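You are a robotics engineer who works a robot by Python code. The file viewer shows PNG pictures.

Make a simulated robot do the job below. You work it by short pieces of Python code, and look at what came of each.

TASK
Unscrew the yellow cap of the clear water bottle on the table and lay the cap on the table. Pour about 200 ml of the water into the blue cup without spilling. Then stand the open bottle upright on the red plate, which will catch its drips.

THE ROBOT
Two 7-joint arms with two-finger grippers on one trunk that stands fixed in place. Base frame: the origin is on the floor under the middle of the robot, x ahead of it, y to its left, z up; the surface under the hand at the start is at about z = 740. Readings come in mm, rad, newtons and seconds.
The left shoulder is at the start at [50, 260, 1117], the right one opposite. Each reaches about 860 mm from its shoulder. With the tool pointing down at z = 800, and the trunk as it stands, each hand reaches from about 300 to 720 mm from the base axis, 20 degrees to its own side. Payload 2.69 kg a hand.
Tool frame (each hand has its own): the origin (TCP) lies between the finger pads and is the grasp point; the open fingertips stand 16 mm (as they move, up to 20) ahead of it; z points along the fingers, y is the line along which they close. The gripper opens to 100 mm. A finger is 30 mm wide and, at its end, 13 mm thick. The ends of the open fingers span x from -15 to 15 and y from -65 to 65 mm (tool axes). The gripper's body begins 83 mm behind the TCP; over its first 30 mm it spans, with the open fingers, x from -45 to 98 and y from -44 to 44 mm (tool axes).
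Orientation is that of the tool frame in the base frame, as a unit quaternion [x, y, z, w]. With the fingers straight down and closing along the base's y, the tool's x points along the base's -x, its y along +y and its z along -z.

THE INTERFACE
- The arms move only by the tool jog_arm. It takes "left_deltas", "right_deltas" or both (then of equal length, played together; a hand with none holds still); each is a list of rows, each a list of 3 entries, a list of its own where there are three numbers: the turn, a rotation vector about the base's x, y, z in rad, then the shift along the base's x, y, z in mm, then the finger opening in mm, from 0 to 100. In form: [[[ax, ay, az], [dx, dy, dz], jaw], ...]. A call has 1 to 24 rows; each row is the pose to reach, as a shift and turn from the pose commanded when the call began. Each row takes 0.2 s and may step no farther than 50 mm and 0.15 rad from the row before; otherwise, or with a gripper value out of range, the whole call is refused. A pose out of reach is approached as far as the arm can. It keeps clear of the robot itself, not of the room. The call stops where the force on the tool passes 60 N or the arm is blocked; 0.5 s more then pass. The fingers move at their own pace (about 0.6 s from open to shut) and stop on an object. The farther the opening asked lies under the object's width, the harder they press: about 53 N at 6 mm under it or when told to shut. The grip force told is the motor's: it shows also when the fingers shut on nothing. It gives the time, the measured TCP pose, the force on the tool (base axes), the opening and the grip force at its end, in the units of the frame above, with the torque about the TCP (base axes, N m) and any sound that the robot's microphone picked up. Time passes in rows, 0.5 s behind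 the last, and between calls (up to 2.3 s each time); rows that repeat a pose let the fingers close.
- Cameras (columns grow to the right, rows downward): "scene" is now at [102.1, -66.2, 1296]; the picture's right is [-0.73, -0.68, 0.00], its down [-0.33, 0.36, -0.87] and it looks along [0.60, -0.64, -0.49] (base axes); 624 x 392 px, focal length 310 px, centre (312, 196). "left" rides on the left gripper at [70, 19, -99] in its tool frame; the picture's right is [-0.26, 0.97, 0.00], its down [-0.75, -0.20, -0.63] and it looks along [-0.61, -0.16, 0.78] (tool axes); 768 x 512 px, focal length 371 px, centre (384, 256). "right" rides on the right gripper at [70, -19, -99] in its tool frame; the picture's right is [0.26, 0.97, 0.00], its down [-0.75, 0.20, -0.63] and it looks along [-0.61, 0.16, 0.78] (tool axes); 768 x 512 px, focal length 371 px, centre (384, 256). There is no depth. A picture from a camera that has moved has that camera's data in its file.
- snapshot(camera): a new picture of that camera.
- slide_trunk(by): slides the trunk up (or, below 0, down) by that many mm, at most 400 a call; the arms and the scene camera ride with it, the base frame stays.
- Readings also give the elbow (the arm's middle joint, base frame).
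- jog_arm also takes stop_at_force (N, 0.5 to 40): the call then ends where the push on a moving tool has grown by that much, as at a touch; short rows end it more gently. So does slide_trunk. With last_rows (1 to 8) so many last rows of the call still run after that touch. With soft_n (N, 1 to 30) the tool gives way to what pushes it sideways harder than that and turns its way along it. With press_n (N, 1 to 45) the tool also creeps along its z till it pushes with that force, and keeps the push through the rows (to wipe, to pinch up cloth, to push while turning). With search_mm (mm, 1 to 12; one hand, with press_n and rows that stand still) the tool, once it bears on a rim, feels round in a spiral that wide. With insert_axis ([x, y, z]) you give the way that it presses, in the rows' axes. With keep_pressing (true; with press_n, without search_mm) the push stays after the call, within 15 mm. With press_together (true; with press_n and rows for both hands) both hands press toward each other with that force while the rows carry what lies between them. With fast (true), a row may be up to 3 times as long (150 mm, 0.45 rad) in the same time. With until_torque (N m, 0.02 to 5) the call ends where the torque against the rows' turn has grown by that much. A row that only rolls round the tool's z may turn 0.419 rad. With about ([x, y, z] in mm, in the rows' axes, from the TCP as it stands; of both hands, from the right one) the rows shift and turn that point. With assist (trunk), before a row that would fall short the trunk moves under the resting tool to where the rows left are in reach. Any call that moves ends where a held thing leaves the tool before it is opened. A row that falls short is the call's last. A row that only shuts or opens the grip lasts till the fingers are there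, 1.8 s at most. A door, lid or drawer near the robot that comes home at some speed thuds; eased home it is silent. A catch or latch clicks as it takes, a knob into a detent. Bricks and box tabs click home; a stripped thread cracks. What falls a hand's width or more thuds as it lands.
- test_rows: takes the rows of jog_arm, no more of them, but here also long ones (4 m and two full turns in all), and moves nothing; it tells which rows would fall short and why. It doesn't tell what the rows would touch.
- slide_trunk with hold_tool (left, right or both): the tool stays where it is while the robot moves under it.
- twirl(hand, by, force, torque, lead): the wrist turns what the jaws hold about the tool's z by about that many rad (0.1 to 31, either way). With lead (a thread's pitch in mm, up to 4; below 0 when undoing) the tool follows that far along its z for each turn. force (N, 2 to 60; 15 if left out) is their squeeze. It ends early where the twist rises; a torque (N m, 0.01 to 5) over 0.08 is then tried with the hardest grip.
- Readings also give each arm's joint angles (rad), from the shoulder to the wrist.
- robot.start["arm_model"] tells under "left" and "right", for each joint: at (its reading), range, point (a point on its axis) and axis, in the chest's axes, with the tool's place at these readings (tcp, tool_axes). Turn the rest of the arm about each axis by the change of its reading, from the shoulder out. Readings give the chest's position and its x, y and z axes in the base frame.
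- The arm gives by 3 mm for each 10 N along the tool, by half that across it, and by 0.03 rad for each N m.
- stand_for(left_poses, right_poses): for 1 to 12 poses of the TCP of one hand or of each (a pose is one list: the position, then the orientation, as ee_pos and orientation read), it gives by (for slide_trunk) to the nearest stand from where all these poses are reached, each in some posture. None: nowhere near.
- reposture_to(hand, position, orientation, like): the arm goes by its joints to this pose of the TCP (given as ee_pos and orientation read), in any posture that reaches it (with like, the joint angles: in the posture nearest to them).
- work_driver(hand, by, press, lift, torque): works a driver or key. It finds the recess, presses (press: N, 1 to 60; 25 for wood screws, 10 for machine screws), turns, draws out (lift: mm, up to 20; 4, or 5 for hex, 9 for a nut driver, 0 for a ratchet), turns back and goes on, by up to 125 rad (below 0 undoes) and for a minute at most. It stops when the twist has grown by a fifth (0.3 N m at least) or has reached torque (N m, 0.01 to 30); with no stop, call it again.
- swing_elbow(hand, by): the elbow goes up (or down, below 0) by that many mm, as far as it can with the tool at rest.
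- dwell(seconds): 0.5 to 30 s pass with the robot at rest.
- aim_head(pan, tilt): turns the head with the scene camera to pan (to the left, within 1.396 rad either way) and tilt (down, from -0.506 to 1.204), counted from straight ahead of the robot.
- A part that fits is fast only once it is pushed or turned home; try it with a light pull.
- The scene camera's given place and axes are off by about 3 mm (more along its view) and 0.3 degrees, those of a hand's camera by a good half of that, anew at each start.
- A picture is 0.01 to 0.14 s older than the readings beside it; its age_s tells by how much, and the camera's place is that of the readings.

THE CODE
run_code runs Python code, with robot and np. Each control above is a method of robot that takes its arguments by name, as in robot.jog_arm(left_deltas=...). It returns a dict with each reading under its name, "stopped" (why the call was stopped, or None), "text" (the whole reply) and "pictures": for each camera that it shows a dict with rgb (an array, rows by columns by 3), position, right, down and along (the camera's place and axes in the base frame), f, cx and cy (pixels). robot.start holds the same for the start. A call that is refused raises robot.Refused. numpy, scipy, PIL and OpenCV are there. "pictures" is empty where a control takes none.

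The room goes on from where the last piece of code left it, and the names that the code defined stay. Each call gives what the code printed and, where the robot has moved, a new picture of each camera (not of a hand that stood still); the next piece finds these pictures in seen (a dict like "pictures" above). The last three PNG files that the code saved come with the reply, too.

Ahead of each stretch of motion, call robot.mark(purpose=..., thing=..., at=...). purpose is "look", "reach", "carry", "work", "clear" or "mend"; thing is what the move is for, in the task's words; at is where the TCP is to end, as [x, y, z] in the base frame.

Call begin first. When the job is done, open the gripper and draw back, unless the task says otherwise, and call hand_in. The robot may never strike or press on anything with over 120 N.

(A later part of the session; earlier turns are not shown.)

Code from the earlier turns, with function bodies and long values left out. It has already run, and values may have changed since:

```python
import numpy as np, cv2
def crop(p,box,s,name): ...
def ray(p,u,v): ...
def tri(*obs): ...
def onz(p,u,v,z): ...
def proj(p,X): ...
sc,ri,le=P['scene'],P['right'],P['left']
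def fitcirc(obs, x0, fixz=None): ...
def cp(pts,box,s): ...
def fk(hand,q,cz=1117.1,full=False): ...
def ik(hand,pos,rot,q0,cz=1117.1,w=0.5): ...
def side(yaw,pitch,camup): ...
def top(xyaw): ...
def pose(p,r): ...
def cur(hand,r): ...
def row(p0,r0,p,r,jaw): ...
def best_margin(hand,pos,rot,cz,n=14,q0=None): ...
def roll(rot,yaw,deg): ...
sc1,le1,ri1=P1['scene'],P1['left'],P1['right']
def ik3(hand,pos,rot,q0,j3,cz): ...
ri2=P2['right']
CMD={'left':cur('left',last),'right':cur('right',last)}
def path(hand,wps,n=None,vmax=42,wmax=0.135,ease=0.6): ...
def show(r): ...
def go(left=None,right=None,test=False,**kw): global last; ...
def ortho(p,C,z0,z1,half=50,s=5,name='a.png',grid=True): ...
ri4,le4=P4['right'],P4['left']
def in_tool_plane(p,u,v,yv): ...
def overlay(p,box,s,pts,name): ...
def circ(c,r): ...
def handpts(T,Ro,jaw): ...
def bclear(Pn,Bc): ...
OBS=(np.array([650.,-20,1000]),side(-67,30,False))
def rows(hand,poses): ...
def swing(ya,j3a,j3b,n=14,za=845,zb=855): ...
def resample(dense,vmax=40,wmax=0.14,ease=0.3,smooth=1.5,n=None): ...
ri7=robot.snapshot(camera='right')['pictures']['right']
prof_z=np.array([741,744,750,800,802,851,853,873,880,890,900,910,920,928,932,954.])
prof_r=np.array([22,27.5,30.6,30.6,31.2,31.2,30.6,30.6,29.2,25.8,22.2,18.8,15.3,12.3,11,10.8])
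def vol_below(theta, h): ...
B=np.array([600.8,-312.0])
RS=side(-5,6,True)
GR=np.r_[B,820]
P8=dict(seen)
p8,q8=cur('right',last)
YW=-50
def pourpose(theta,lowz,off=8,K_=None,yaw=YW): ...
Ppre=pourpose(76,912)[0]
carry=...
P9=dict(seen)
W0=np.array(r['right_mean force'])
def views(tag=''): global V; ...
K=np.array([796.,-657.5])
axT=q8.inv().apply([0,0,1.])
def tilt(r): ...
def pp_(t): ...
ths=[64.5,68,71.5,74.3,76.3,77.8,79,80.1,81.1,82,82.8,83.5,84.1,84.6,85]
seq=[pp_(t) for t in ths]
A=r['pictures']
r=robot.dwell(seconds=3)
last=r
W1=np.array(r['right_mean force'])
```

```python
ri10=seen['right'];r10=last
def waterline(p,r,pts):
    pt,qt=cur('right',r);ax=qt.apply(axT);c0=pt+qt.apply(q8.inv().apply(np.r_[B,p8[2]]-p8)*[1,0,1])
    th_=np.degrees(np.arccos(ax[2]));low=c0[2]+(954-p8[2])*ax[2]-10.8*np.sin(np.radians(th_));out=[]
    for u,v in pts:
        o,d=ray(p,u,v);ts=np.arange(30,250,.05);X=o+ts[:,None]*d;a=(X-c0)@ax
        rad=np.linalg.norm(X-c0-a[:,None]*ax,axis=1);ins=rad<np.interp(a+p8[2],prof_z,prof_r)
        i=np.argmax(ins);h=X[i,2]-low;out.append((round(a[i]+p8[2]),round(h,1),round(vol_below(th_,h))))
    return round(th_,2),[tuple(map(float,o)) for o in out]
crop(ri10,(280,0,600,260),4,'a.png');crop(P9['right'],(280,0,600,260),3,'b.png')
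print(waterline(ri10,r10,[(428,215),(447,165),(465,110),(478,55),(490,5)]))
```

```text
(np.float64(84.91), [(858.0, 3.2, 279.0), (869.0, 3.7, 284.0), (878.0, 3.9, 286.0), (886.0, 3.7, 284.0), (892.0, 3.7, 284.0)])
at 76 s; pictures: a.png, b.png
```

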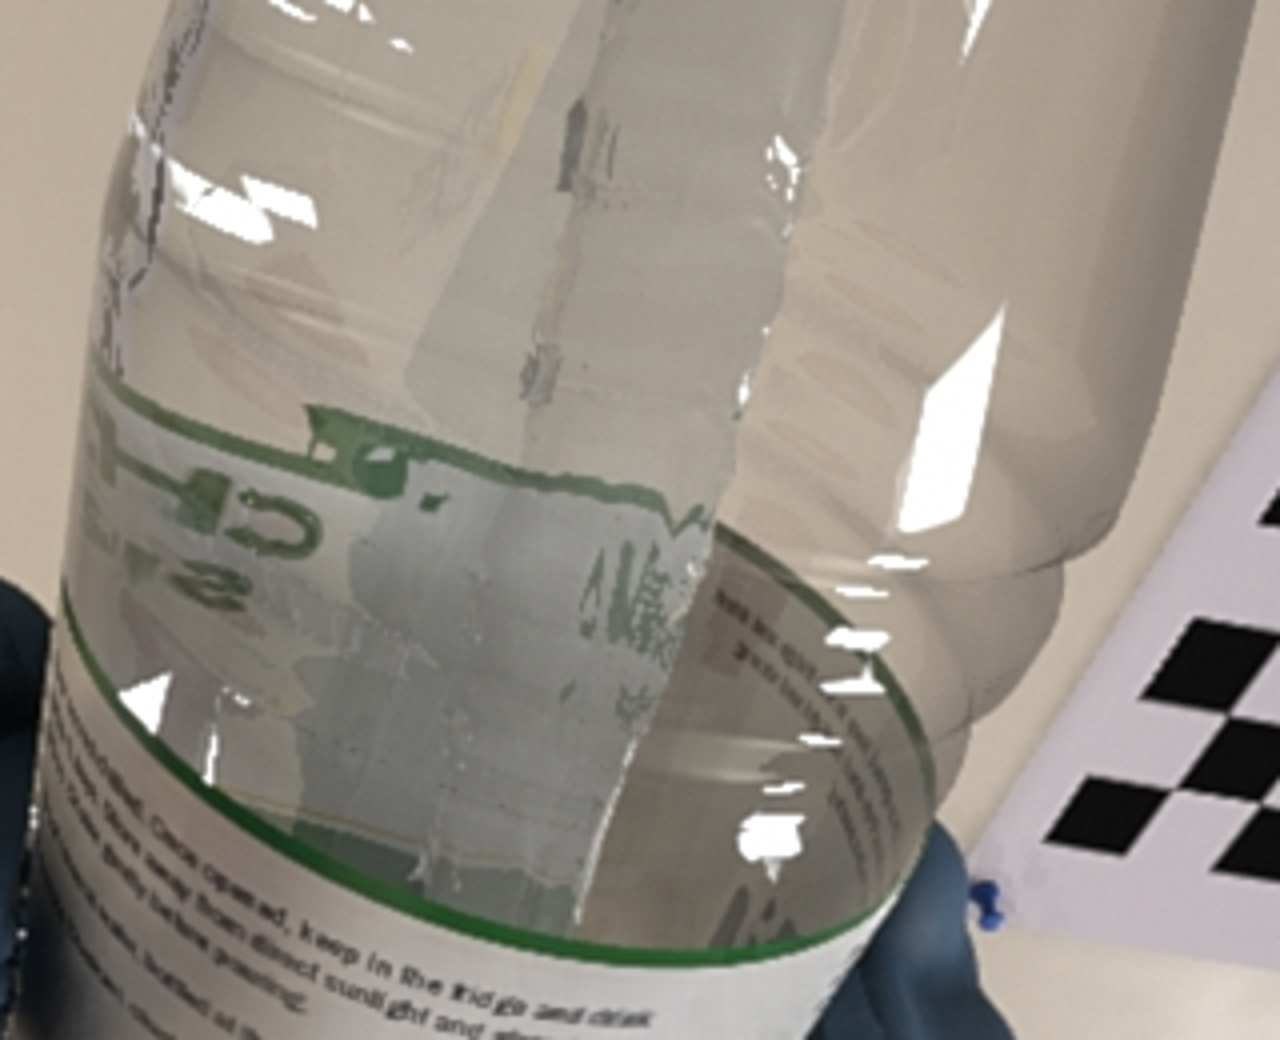

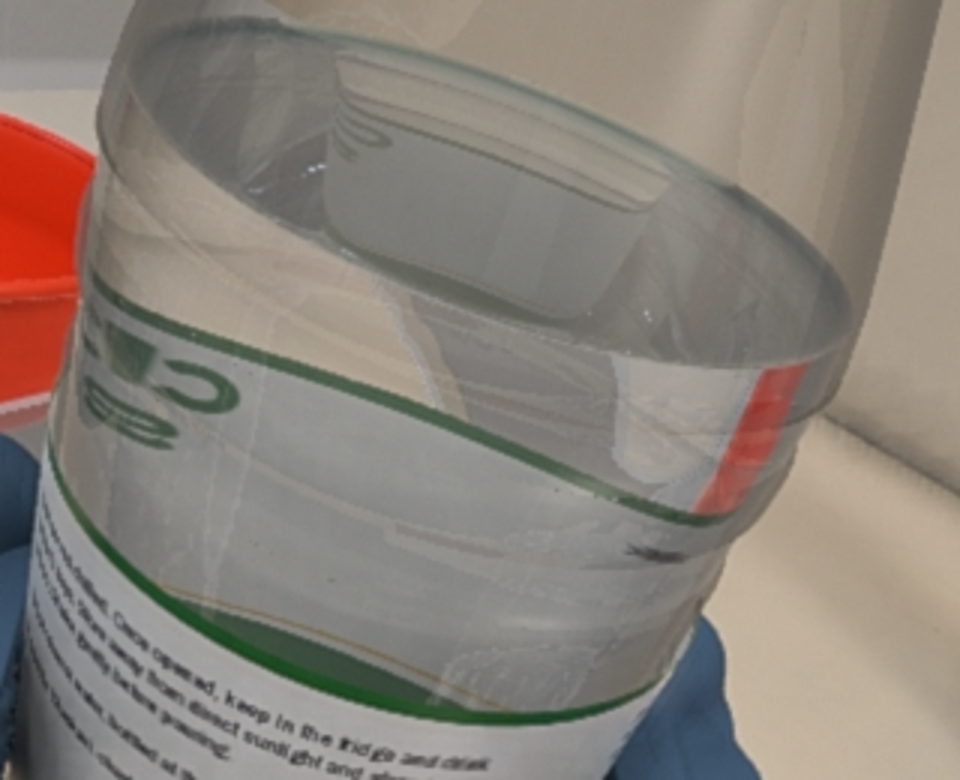

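```python
from scipy.optimize import brentq
def head(th_,Vv): return max(0,brentq(lambda h:vol_below(th_,h)-Vv,-60,80))
def sim(Vv,sched,k):
    for th_,dt in sched:
        for i in range(int(round(dt/.05))): Vv-=k*head(th_,Vv)**2*.05
    return Vv
for k in (.3,.45,.6,.8):
    a=sim(404,[(t,.2) for t in ths]+[(84.9,.25)],k);b=sim(a,[(84.9,1.5)],k);c=sim(b,[(84.9,1.5)],k)
    print(k,round(a),round(b),round(c),'next',[round(sim(275,[(86,.2),(87,.2),(87.7,.2),(88,T)],k)) for T in (1,2,3,4,6)])
seq=[pp_(t) for t in (85.7,86.6,87.4,87.9,88.1)]
r=go(right=seq)
r=robot.dwell(seconds=1.5);last=r;W2=np.array(r['right_mean force']);print(r['time_s'],W2,'poured ml',(W2[2]-W0[2])/9.81*1000,'tilt',tilt(r))
ri11=robot.snapshot(camera='right')['pictures']['right'];r11=r
crop(ri11,(280,0,600,260),4,'b.png')
ortho(robot.snapshot(camera='left')['pictures']['left'],K,800,1000,170,3,'a.png')
```

```text
0.3 350 319 302 next [248, 236, 227, 220, 211]
0.45 335 303 288 next [239, 226, 216, 210, 201]
0.6 324 293 280 next [232, 218, 209, 203, 196]
0.8 314 284 272 next [225, 211, 203, 197, 191]
t 79.0 stopped None
left [650.6, -17.7, 1064.9] [0.474, 0.723, -0.279, 0.418] F [-0.4, -0.4, -0.2] M [-0.02, -0.01, -0.02] w 98.1 g 0.1 q [2.288, 0.129, -2.56, 1.23, -2.532, -0.613, -1.419] el [309.1, 288.7, 1254.7]
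right [689.4, -752.7, 913.2] [0.682, 0.196, 0.219, 0.67] F [-0.1, 0.0, -2.4] M [0.01, 0.01, -0.05] w 59.0 g 22.9 q [1.503, 0.812, -2.126, 0.63, 0.086, -0.789, -2.56] el [286.6, -485.9, 1028.0]
{"right joints allow a turn about the tool's z of": [6.109, -0.524], 'trunk travel left (down, up)': [-111.0, 212.0], 'chest position': [0.2, -0.6, 1053.0]}
80.5 [ 0.03  0.08 -2.89] poured ml 129.4597349643221 tilt 87.81565330361255
cam [ 619.5  101.1 1053.5] D 778.8621251543819 n [-0.974 -0.227]
at 81 s; pictures: scene, right, b.png, a.png
```

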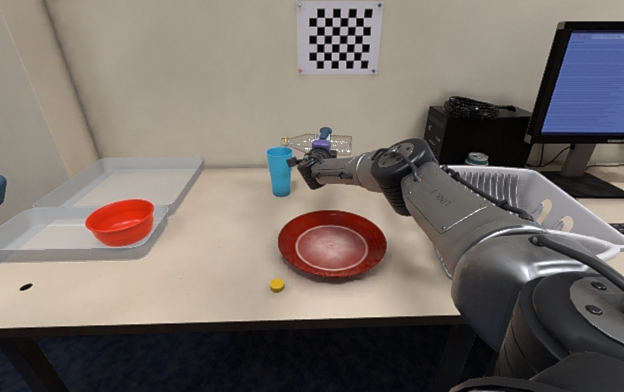

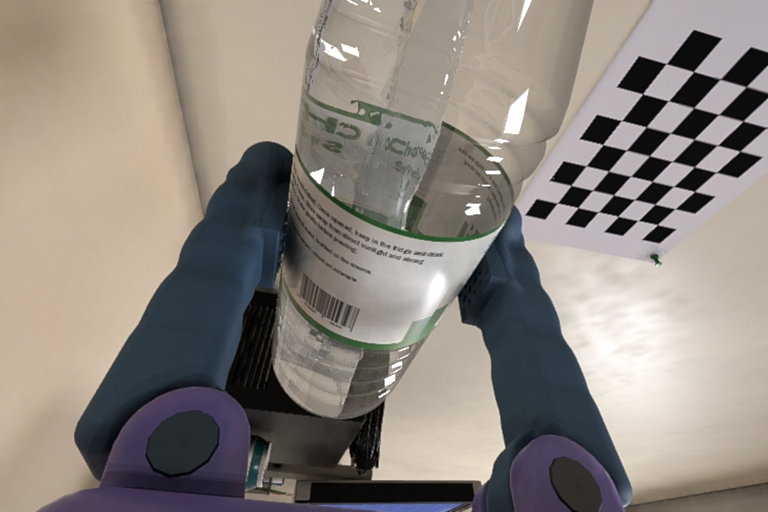

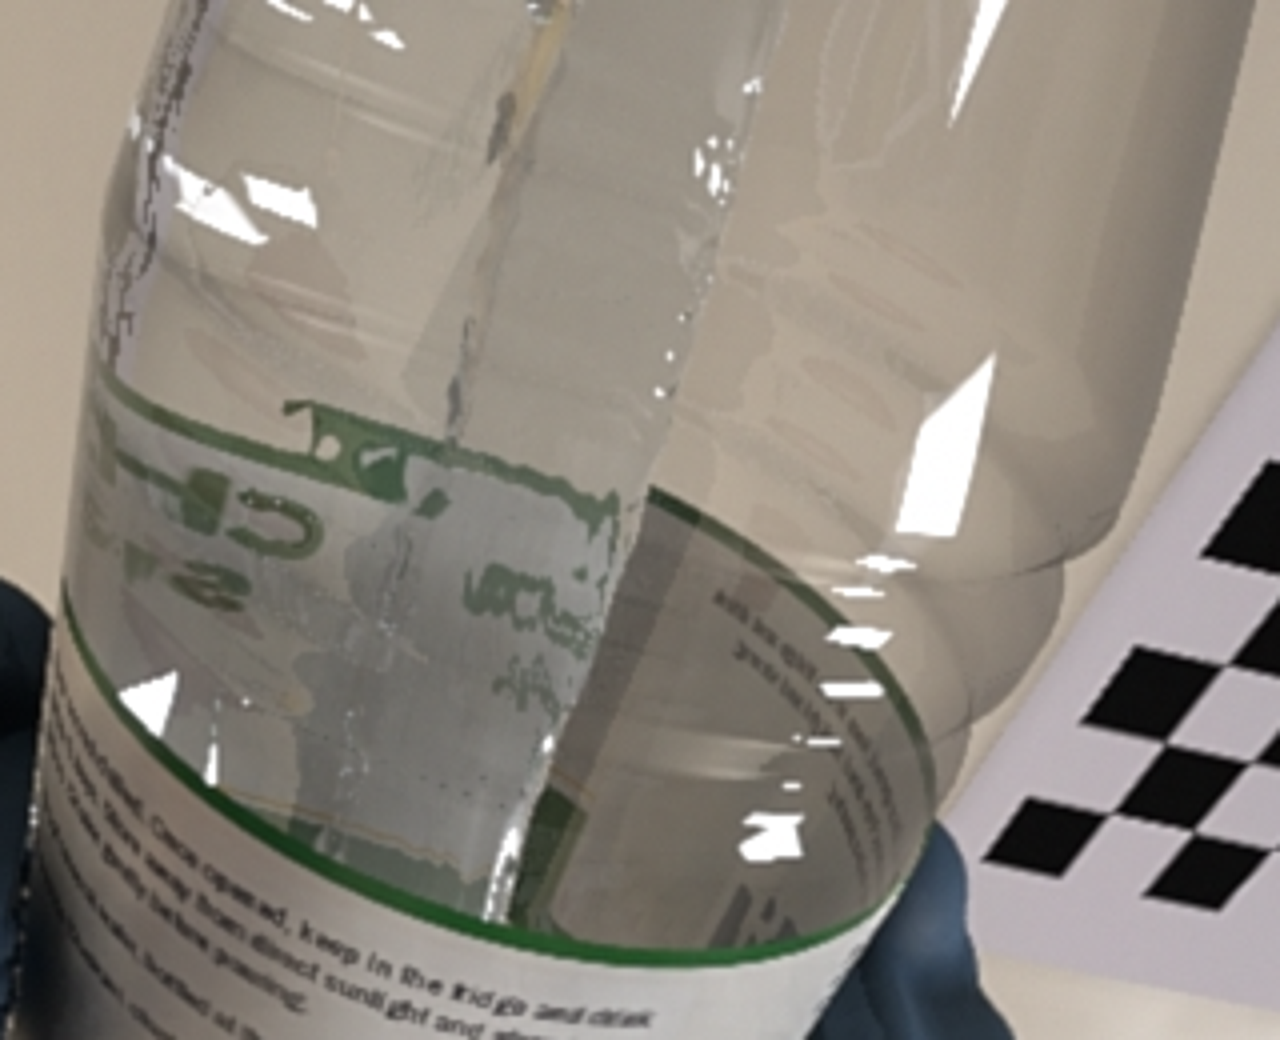

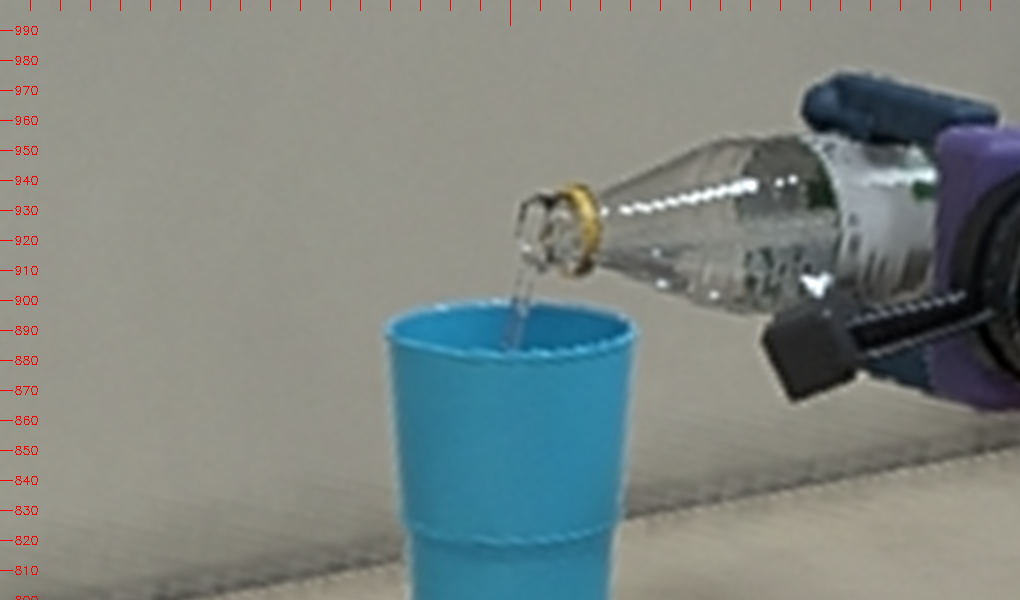

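```python
print(waterline(ri11,r11,cp([(510,915),(560,735),(640,510),(700,310),(750,120),(785,10)],(280,0),4)))
print('earlier',waterline(ri10,r10,cp([(580,920),(635,745),(715,520),(780,300),(830,100)],(280,0),4)))
ri12=robot.snapshot(camera='right')['pictures']['right']
crop(ri12,(280,0,600,260),4,'b.png')
```

```text
(np.float64(87.82), [(852.0, 4.5, 226.0), (863.0, 4.0, 220.0), (874.0, 4.1, 221.0), (882.0, 4.2, 222.0), (888.0, 4.1, 221.0), (891.0, 4.3, 223.0)])
earlier (np.float64(84.91), [(854.0, 3.6, 283.0), (865.0, 3.5, 281.0), (875.0, 3.8, 285.0), (883.0, 4.1, 288.0), (889.0, 4.0, 287.0)])
at 83 s; pictures: b.png
```

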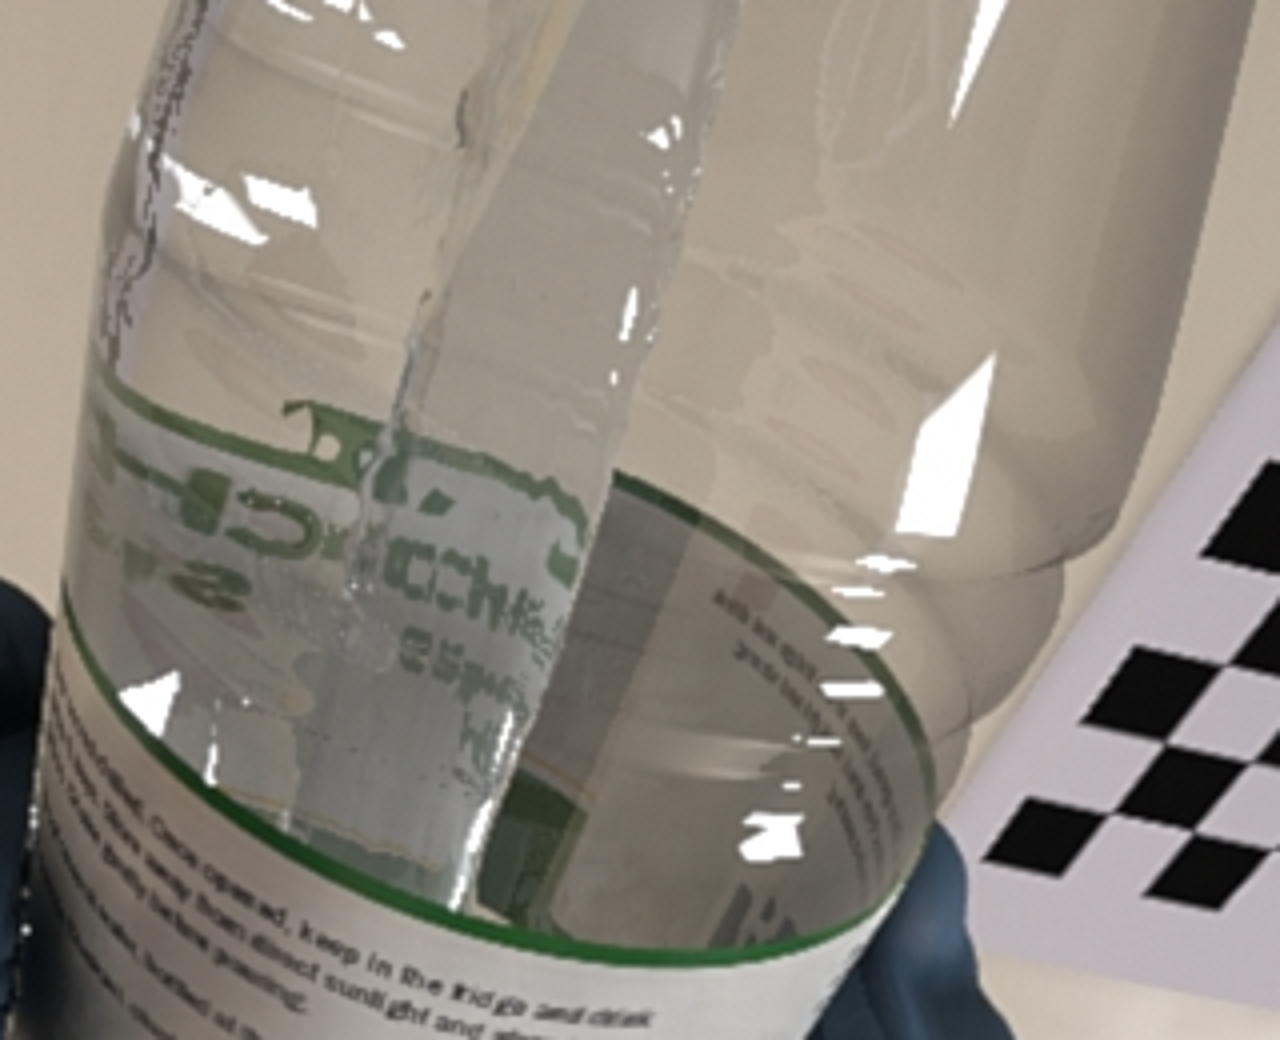

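```python
seq=[pp_(t) for t in (85,79.5,73,67,63.5,62)]
r=go(right=seq)
r=robot.dwell(seconds=6);last=r;W3=np.array(r['right_mean force']);print(r['time_s'],W3,'poured ml',(W3[2]-W0[2])/9.81*1000,'tilt',tilt(r))
print('line at 83 s',waterline(ri12,r11,cp([(470,900),(525,730),(605,500),(660,300),(712,120)],(280,0),4)))
ri13=robot.snapshot(camera='right')['pictures']['right'];r13=r
crop(ri13,(280,0,600,420),3,'b.png');crop(V['right'],(280,0,600,420),3,'c.png')
ortho(robot.snapshot(camera='left')['pictures']['left'],K,700,1000,170,3,'a.png')
```

```text
t 87.0 stopped None
left [650.5, -17.7, 1065.0] [0.474, 0.723, -0.279, 0.418] F [0.1, -0.1, -0.3] M [0.02, -0.03, 0.0] w 98.1 g 0.0 q [2.288, 0.129, -2.56, 1.23, -2.532, -0.613, -1.419] el [307.9, 294.2, 1255.9]
right [690.4, -751.7, 889.8] [0.724, 0.045, 0.358, 0.587] F [0.1, 0.0, -2.7] M [0.02, -0.04, 0.02] w 59.0 g 22.9 q [1.428, 0.805, -1.998, 0.592, 0.054, -0.745, -2.154] el [290.2, -483.0, 1011.8]
{"right joints allow a turn about the tool's z of": [5.585, -1.047], 'trunk travel left (down, up)': [-111.0, 212.0], 'chest position': [0.1, -0.6, 1053.0]}
93.0 [-0.03 -0.01 -2.2 ] poured ml 199.79612640163097 tilt 61.96840771211133
line at 83 s (np.float64(87.82), [(852.0, 2.3, 202.0), (862.0, 2.4, 202.0), (874.0, 2.6, 205.0), (881.0, 2.6, 204.0), (887.0, 2.7, 206.0)])
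cam [ 619.5  101.1 1053.5] D 778.8621251543819 n [-0.974 -0.227]
at 93 s; pictures: scene, right, b.png, c.png, a.png
```

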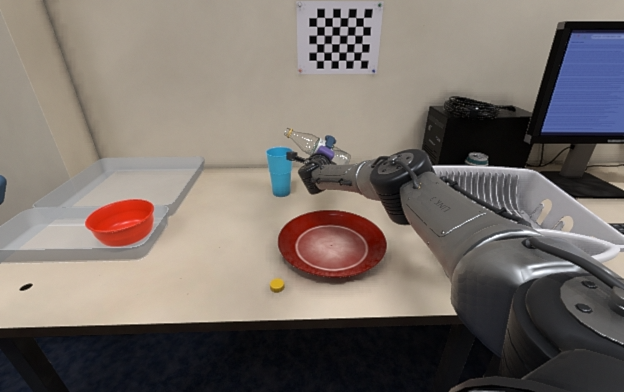

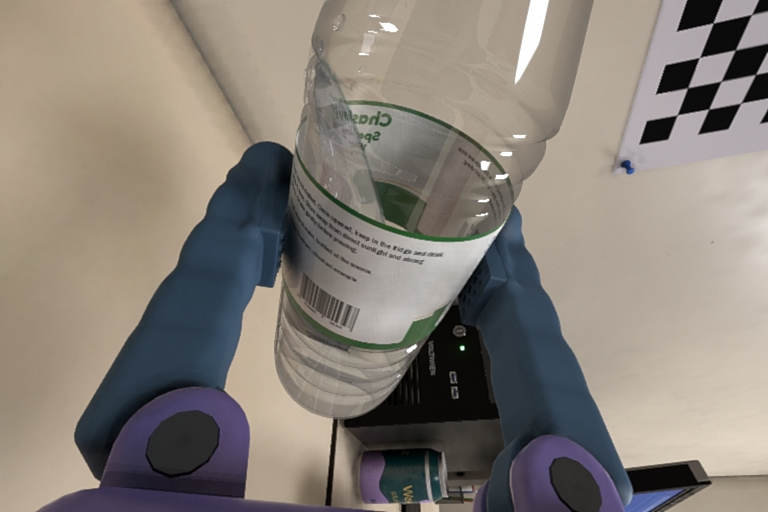

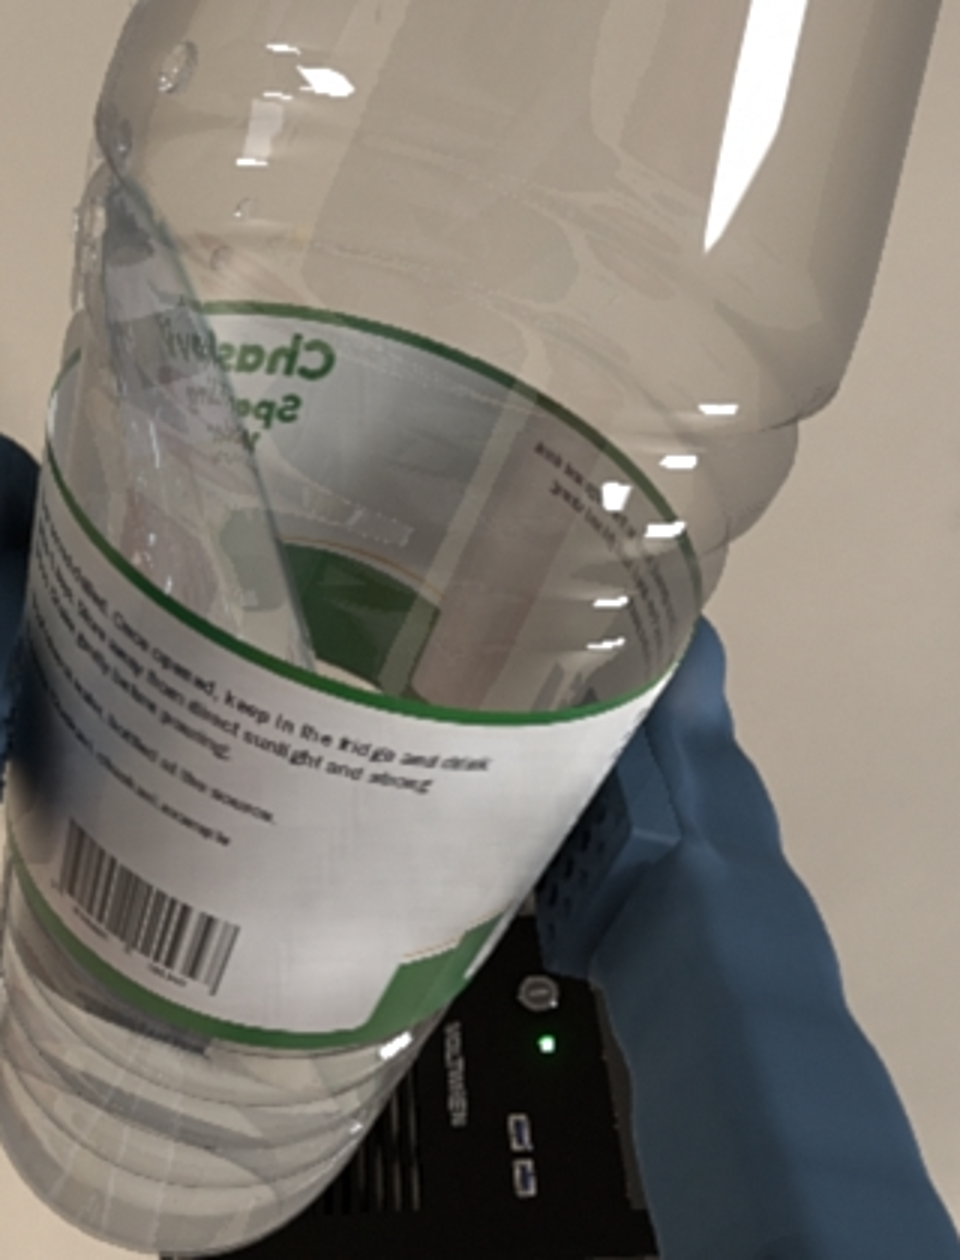

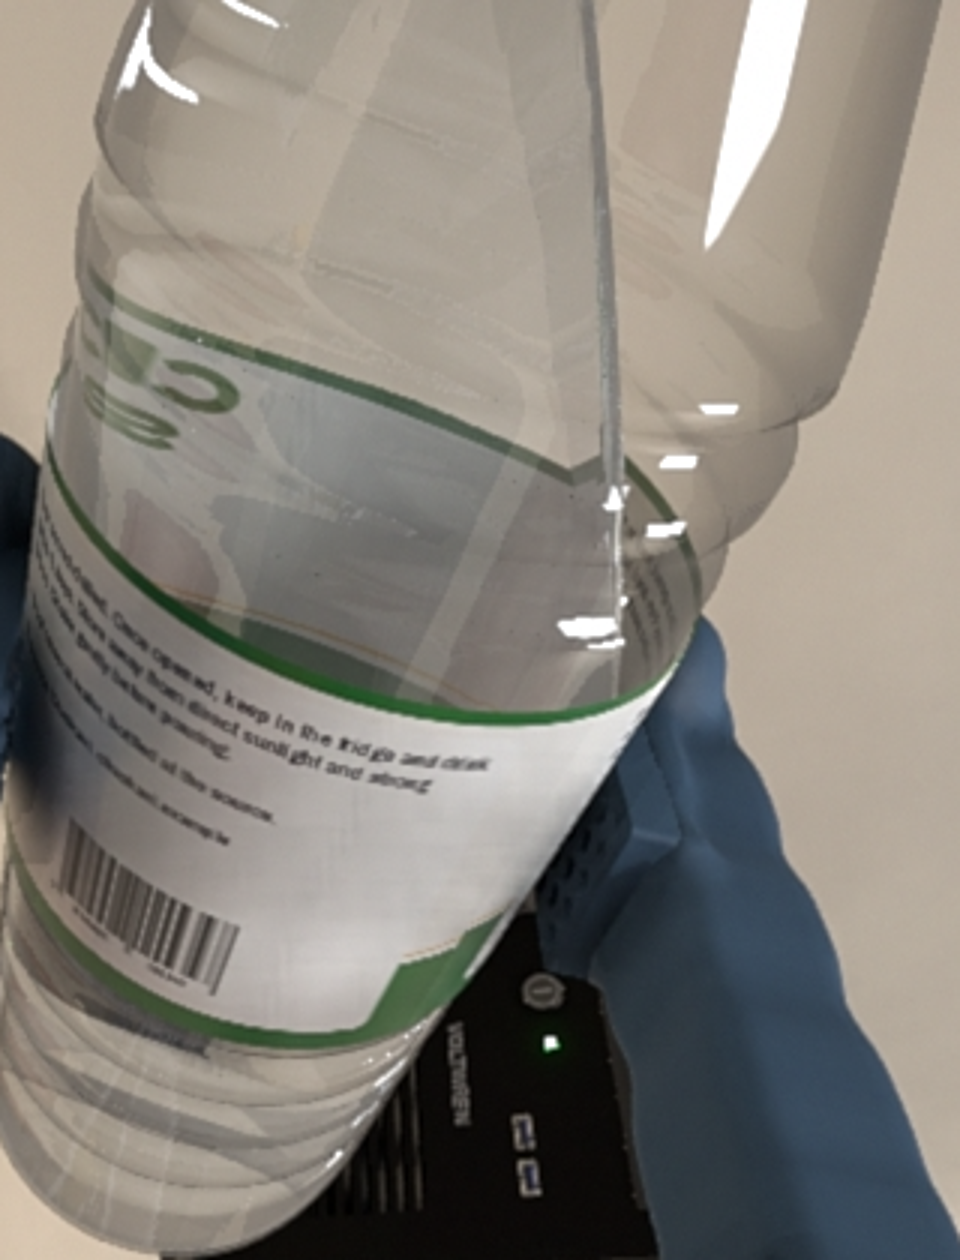

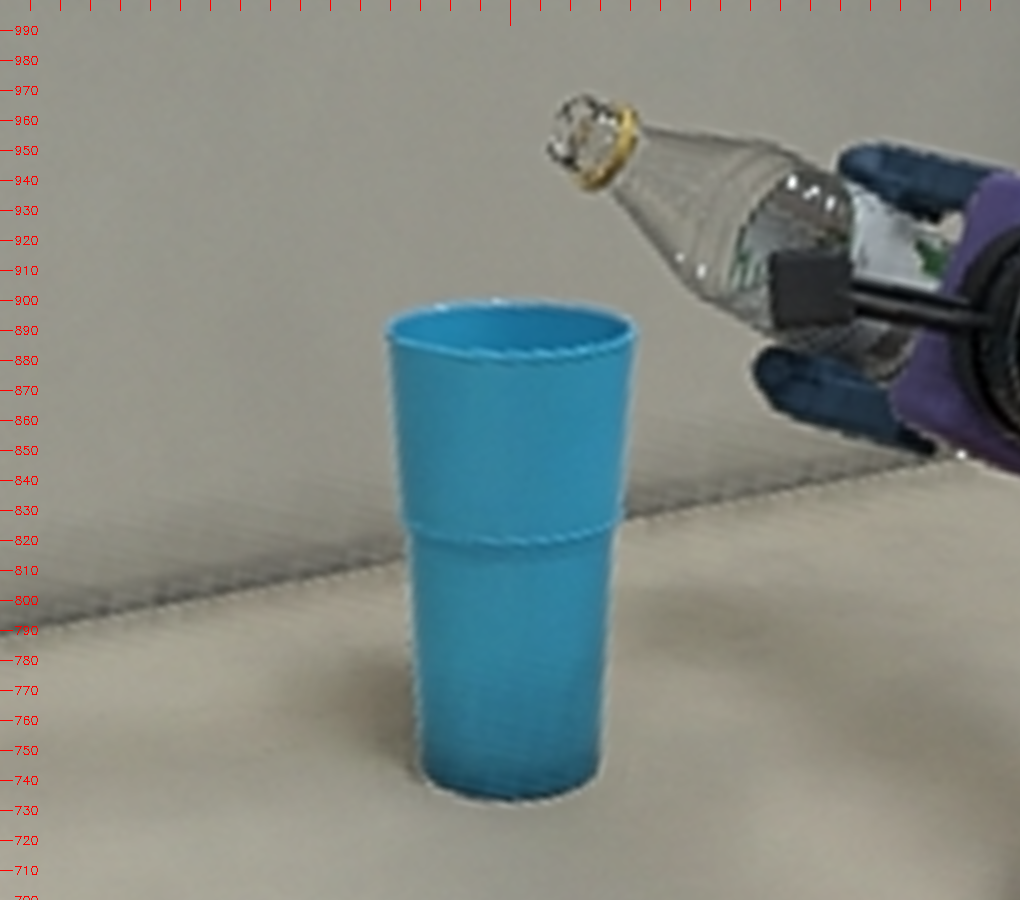

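```python
print('check by line: before',waterline(V['right'],r13,cp([(620,640),(620,480),(605,240),(592,30)],(280,0),3)))
print('after',waterline(ri13,r13,cp([(312,655),(270,520),(215,340)],(280,0),3)))
print('plate',tri((ri7,688.5,392.5),(ri2,240.5,172.5),(ri,259.5,142.3),(le1,44.7,250.5)),tri((ri7,688.5,392.5),(ri2,240.5,172.5)))
wr_=p8-q8.apply([0,0,205]);print(wr_)
pts=[(circ(wr_+[0,0,dz],40),col) for dz,col in ((45,(0,255,0)),(-45,(255,255,0)),(-75,(255,0,0)))]
overlay(P8['scene'],(200,200,360,320),7,pts,'a.png')
wr9=np.array([601.7,-313.4,883.9])-q8.apply([0,0,205])
overlay(P9['left'],(0,0,300,320),3,[(np.array([wr9+[0,0,d] for d in range(-100,101,20)]),(255,0,0))],'b.png')
crop(ri7,(560,220,768,512),4,'c.png')
```

```text
check by line: before (np.float64(61.97), [(857.0, -23.7, 398.0), (869.0, -23.5, 399.0), (881.0, -23.5, 399.0), (888.0, -23.2, 400.0)])
after (np.float64(61.97), [(854.0, -43.9, 289.0), (862.0, -44.4, 287.0), (871.0, -45.1, 282.0)])
plate (array([ 492.6, -559.7,  740.6]), [np.float64(2.7), np.float64(0.6), np.float64(1.6), np.float64(2.3)]) (array([ 493.2, -562.2,  736. ]), [np.float64(0.9), np.float64(0.9)])
[ 399.631 -296.073  841.542]
at 93 s; pictures: a.png, b.png, c.png
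```

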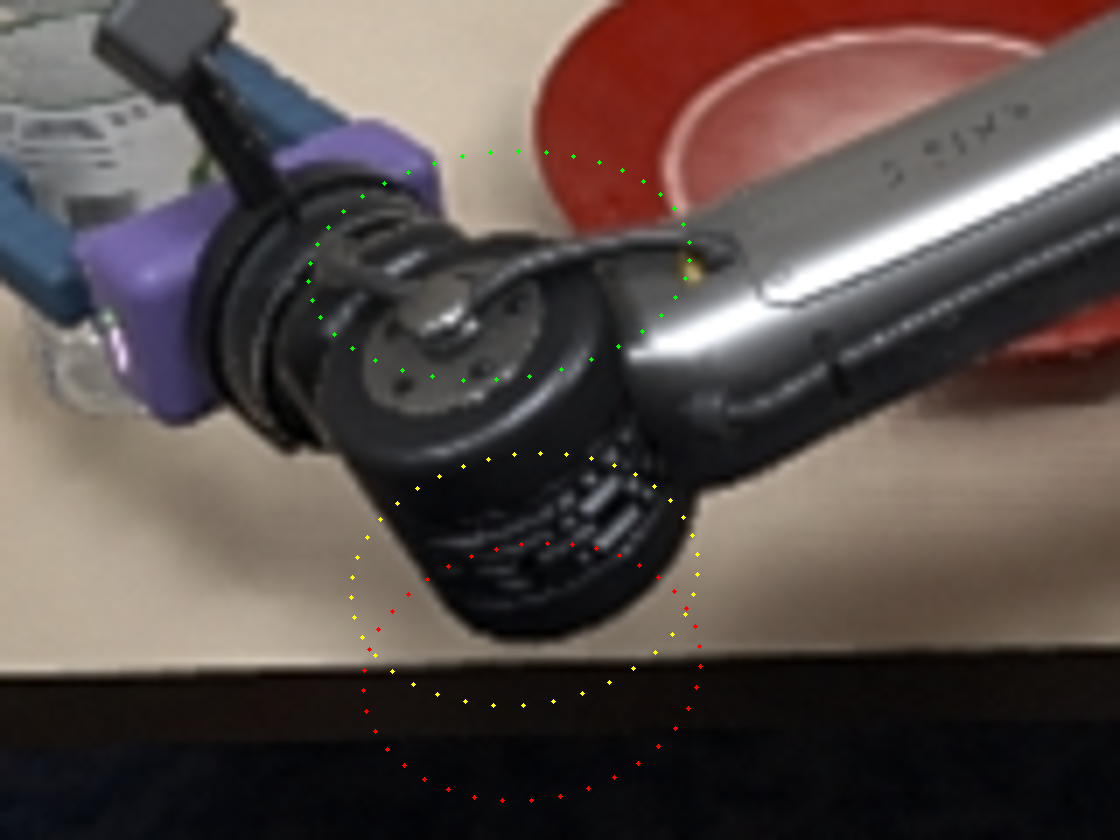

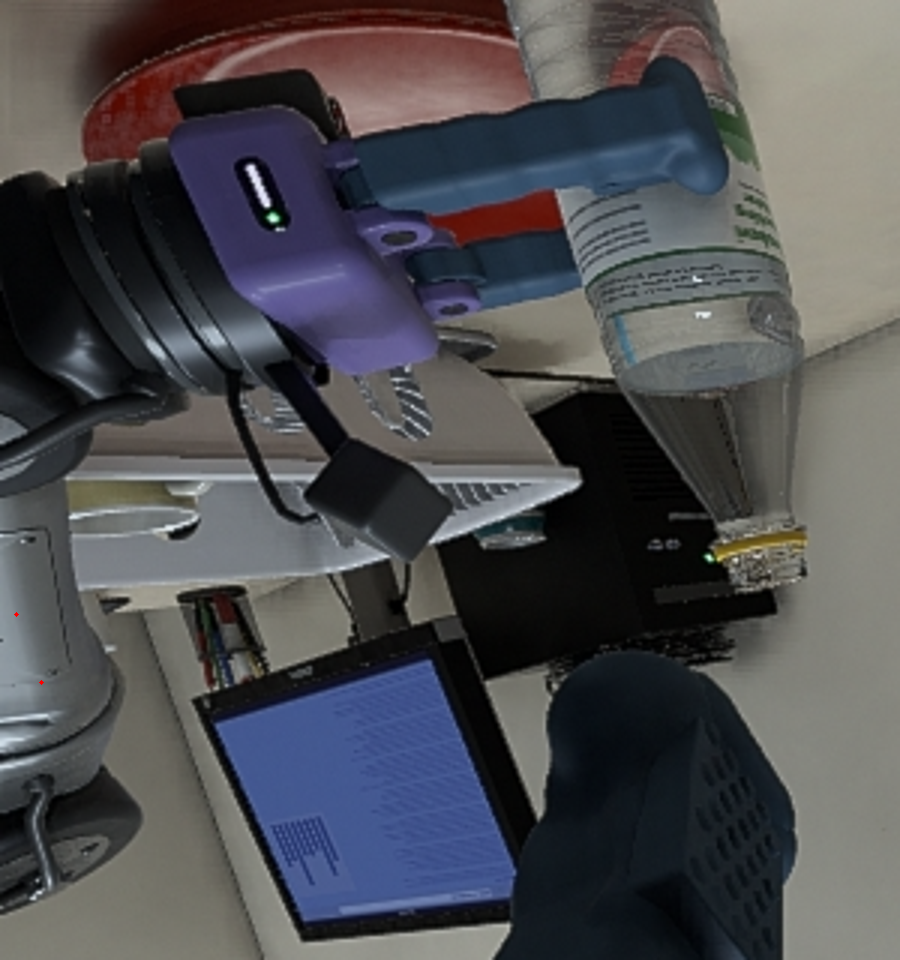

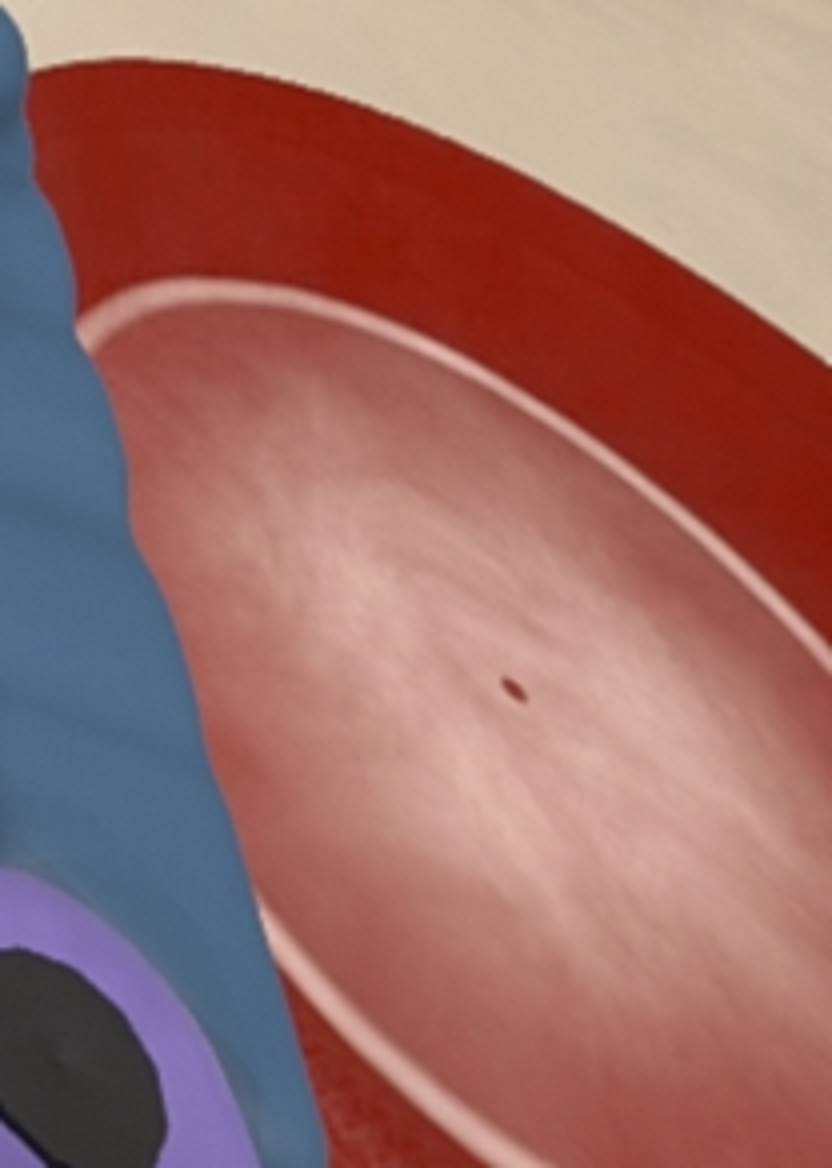

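```python
def waterline2(p,r,pts,far):
    pt,qt=cur('right',r);ax=qt.apply(axT);c0=pt+qt.apply(q8.inv().apply(np.r_[B,p8[2]]-p8)*[1,0,1])
    th_=np.degrees(np.arccos(ax[2]));low=c0[2]+(954-p8[2])*ax[2]-10.8*np.sin(np.radians(th_));out=[]
    for u,v in pts:
        o,d=ray(p,u,v);ts=np.arange(30,250,.05);X=o+ts[:,None]*d;a=(X-c0)@ax
        rad=np.linalg.norm(X-c0-a[:,None]*ax,axis=1);idx=np.where(rad<np.interp(a+p8[2],prof_z,prof_r))[0]
        i=idx[-1] if far else idx[0];h=X[i,2]-low;out.append((round(a[i]+p8[2]),round(h,1),round(vol_below(th_,h))))
    return 'cam above lip',round(p['position'][2]-low,1),[tuple(map(float,o)) for o in out]
print('far',waterline2(ri13,r13,cp([(312,655),(270,520),(215,340),(160,225)],(280,0),3),True))
print('near',waterline2(ri13,r13,cp([(105,280),(120,400),(150,510),(185,605)],(280,0),3),False))
PL=np.array([491.,-557]);RP=side(-48,6,True);TP=np.r_[PL+2*RP.apply([0,0,1])[:2],826.5]
back=path('right',[(CMD['right'][0]+[-14,2,0],roll(side(YW,6,True),YW,-25),56),([630,-715,888],side(YW,6,True),56),(TP+[25,-25,52],RP,56),(TP+[0,0,14],RP,56)],n=22,ease=0.75)
for p,q,j in back:
    H=handpts(p,q,59);ax=q.apply(axT);bp=p+np.outer(prof_z-820,ax)
    dh=np.hypot(np.maximum(np.linalg.norm(H[:,:2]-K,axis=1)-42,0),np.maximum(H[:,2]-886,0)).min()
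    print(p.round(),'tilt',round(np.degrees(np.arccos(min(1,ax[2])))),'hand-cup',round(dh),'base z',round(bp[0,2]),'r from plate',round(np.linalg.norm(bp[0,:2]-PL)))
u=RP.apply([0,0,1.])
print(go(right=back,test=True));print(go(right=back[1::2]+[(TP,RP,56),(TP-u*70+[0,0,8],RP,90),(TP-u*100+[0,30,90],RP,90)],test=True))
```

```text
far ('cam above lip', np.float64(-31.3), [(806.0, -56.7, 209.0), (826.0, -56.9, 209.0), (848.0, -56.0, 214.0), (861.0, -56.2, 213.0)])
near ('cam above lip', np.float64(-31.3), [(870.0, -52.6, 236.0), (863.0, -53.5, 230.0), (858.0, -53.2, 232.0), (853.0, -52.3, 237.0)])
[ 690. -749.  890.] tilt 60 hand-cup 38 base z 851 r from plate 278
[ 689. -749.  890.] tilt 58 hand-cup 41 base z 848 r from plate 277
[ 689. -749.  890.] tilt 54 hand-cup 46 base z 844 r from plate 277
[ 688. -749.  890.] tilt 50 hand-cup 52 base z 840 r from plate 276
[ 687. -749.  890.] tilt 46 hand-cup 59 base z 835 r from plate 274
[ 684. -749.  890.] tilt 41 hand-cup 59 base z 830 r from plate 272
[ 682. -748.  890.] tilt 35 hand-cup 60 base z 825 r from plate 270
[ 678. -748.  890.] tilt 29 hand-cup 62 base z 821 r from plate 267
[ 674. -747.  890.] tilt 23 hand-cup 63 base z 817 r from plate 263
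[ 666. -742.  890.] tilt 17 hand-cup 66 base z 814 r from plate 254
[ 654. -734.  889.] tilt 10 hand-cup 71 base z 811 r from plate 240
[ 639. -722.  888.] tilt 4 hand-cup 80 base z 810 r from plate 222
[ 623. -709.  888.] tilt 0 hand-cup 91 base z 809 r from plate 201
[ 603. -687.  887.] tilt 0 hand-cup 106 base z 808 r from plate 172
[ 581. -660.  886.] tilt 0 hand-cup 128 base z 807 r from plate 137
[ 559. -633.  884.] tilt 0 hand-cup 153 base z 805 r from plate 101
[ 539. -608.  882.] tilt 0 hand-cup 178 base z 803 r from plate 70
[ 523. -590.  880.] tilt 0 hand-cup 199 base z 801 r from plate 46
[ 511. -577.  875.] tilt 0 hand-cup 215 base z 796 r from plate 29
[ 503. -568.  862.] tilt 0 hand-cup 226 base z 783 r from plate 16
[ 496. -562.  849.] tilt 0 hand-cup 235 base z 770 r from plate 7
[ 492. -558.  840.] tilt 0 hand-cup 240 base z 762 r from plate 2
every row is in reach
every row is in reach
at 93 s; pictures: scene
```

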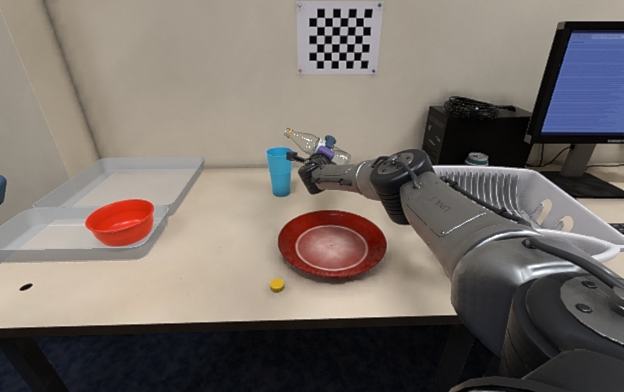

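```python
robot.mark(purpose="carry",thing="open water bottle to the red plate",at=TP.tolist())
r=go(right=back)
if not r['stopped']:
    r=go(right=[(np.r_[TP[:2],z],RP,56) for z in np.arange(837.5,815,-2.5)],stop_at_force=3)
crop(robot.snapshot(camera='scene')['pictures']['scene'],(250,140,420,300),6,'a.png')
```

```text
t 97.9 stopped None
left [650.4, -17.6, 1064.9] [0.474, 0.723, -0.279, 0.418] F [-0.7, -0.4, -0.4] M [-0.02, -0.01, 0.0] w 98.1 g 0.1 q [2.283, 0.131, -2.557, 1.236, -2.532, -0.606, -1.426] el [312.8, 293.9, 1260.3]
right [494.1, -559.6, 840.5] [0.679, -0.3, 0.613, 0.272] F [0.2, -0.4, -2.5] M [0.01, 0.02, 0.0] w 59.0 g 22.2 q [1.203, 1.347, -1.796, 1.97, -0.253, -1.508, -1.082] el [133.7, -579.0, 1018.5]
{"right joints allow a turn about the tool's z of": [4.189, -1.92], 'trunk travel left (down, up)': [-111.0, 212.0], 'chest position': [0.0, -0.5, 1057.8]}
t 100.1 stopped stopped in row 9 (right hand): the force on the tool changed by as much as was asked; the commanded pose now lies on the row's line, as far along as the tool got
left [650.4, -17.5, 1065.0] [0.474, 0.723, -0.279, 0.418] F [-0.1, 0.7, -1.1] M [-0.01, 0.0, -0.02] w 98.1 g 0.0 q [2.283, 0.131, -2.557, 1.236, -2.532, -0.606, -1.426] el [312.8, 293.9, 1260.3]
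right [493.0, -561.1, 824.4] [0.679, -0.3, 0.612, 0.273] F [0.2, 0.0, 0.6] M [0.04, -0.02, -0.03] w 59.0 g 22.2 q [1.171, 1.323, -1.805, 1.939, -0.271, -1.511, -1.045] el [140.0, -577.0, 1014.7]
{"right joints allow a turn about the tool's z of": [4.189, -2.094], 'trunk travel left (down, up)': [-114.0, 208.0], 'chest position': [-0.1, -0.4, 1057.8], 'stopped in row 9 (right hand)': "the force on the tool changed by as much as was asked; the commanded pose now lies on the row's line, as far along as the tool got"}
at 100 s; pictures: scene, right, a.png
```

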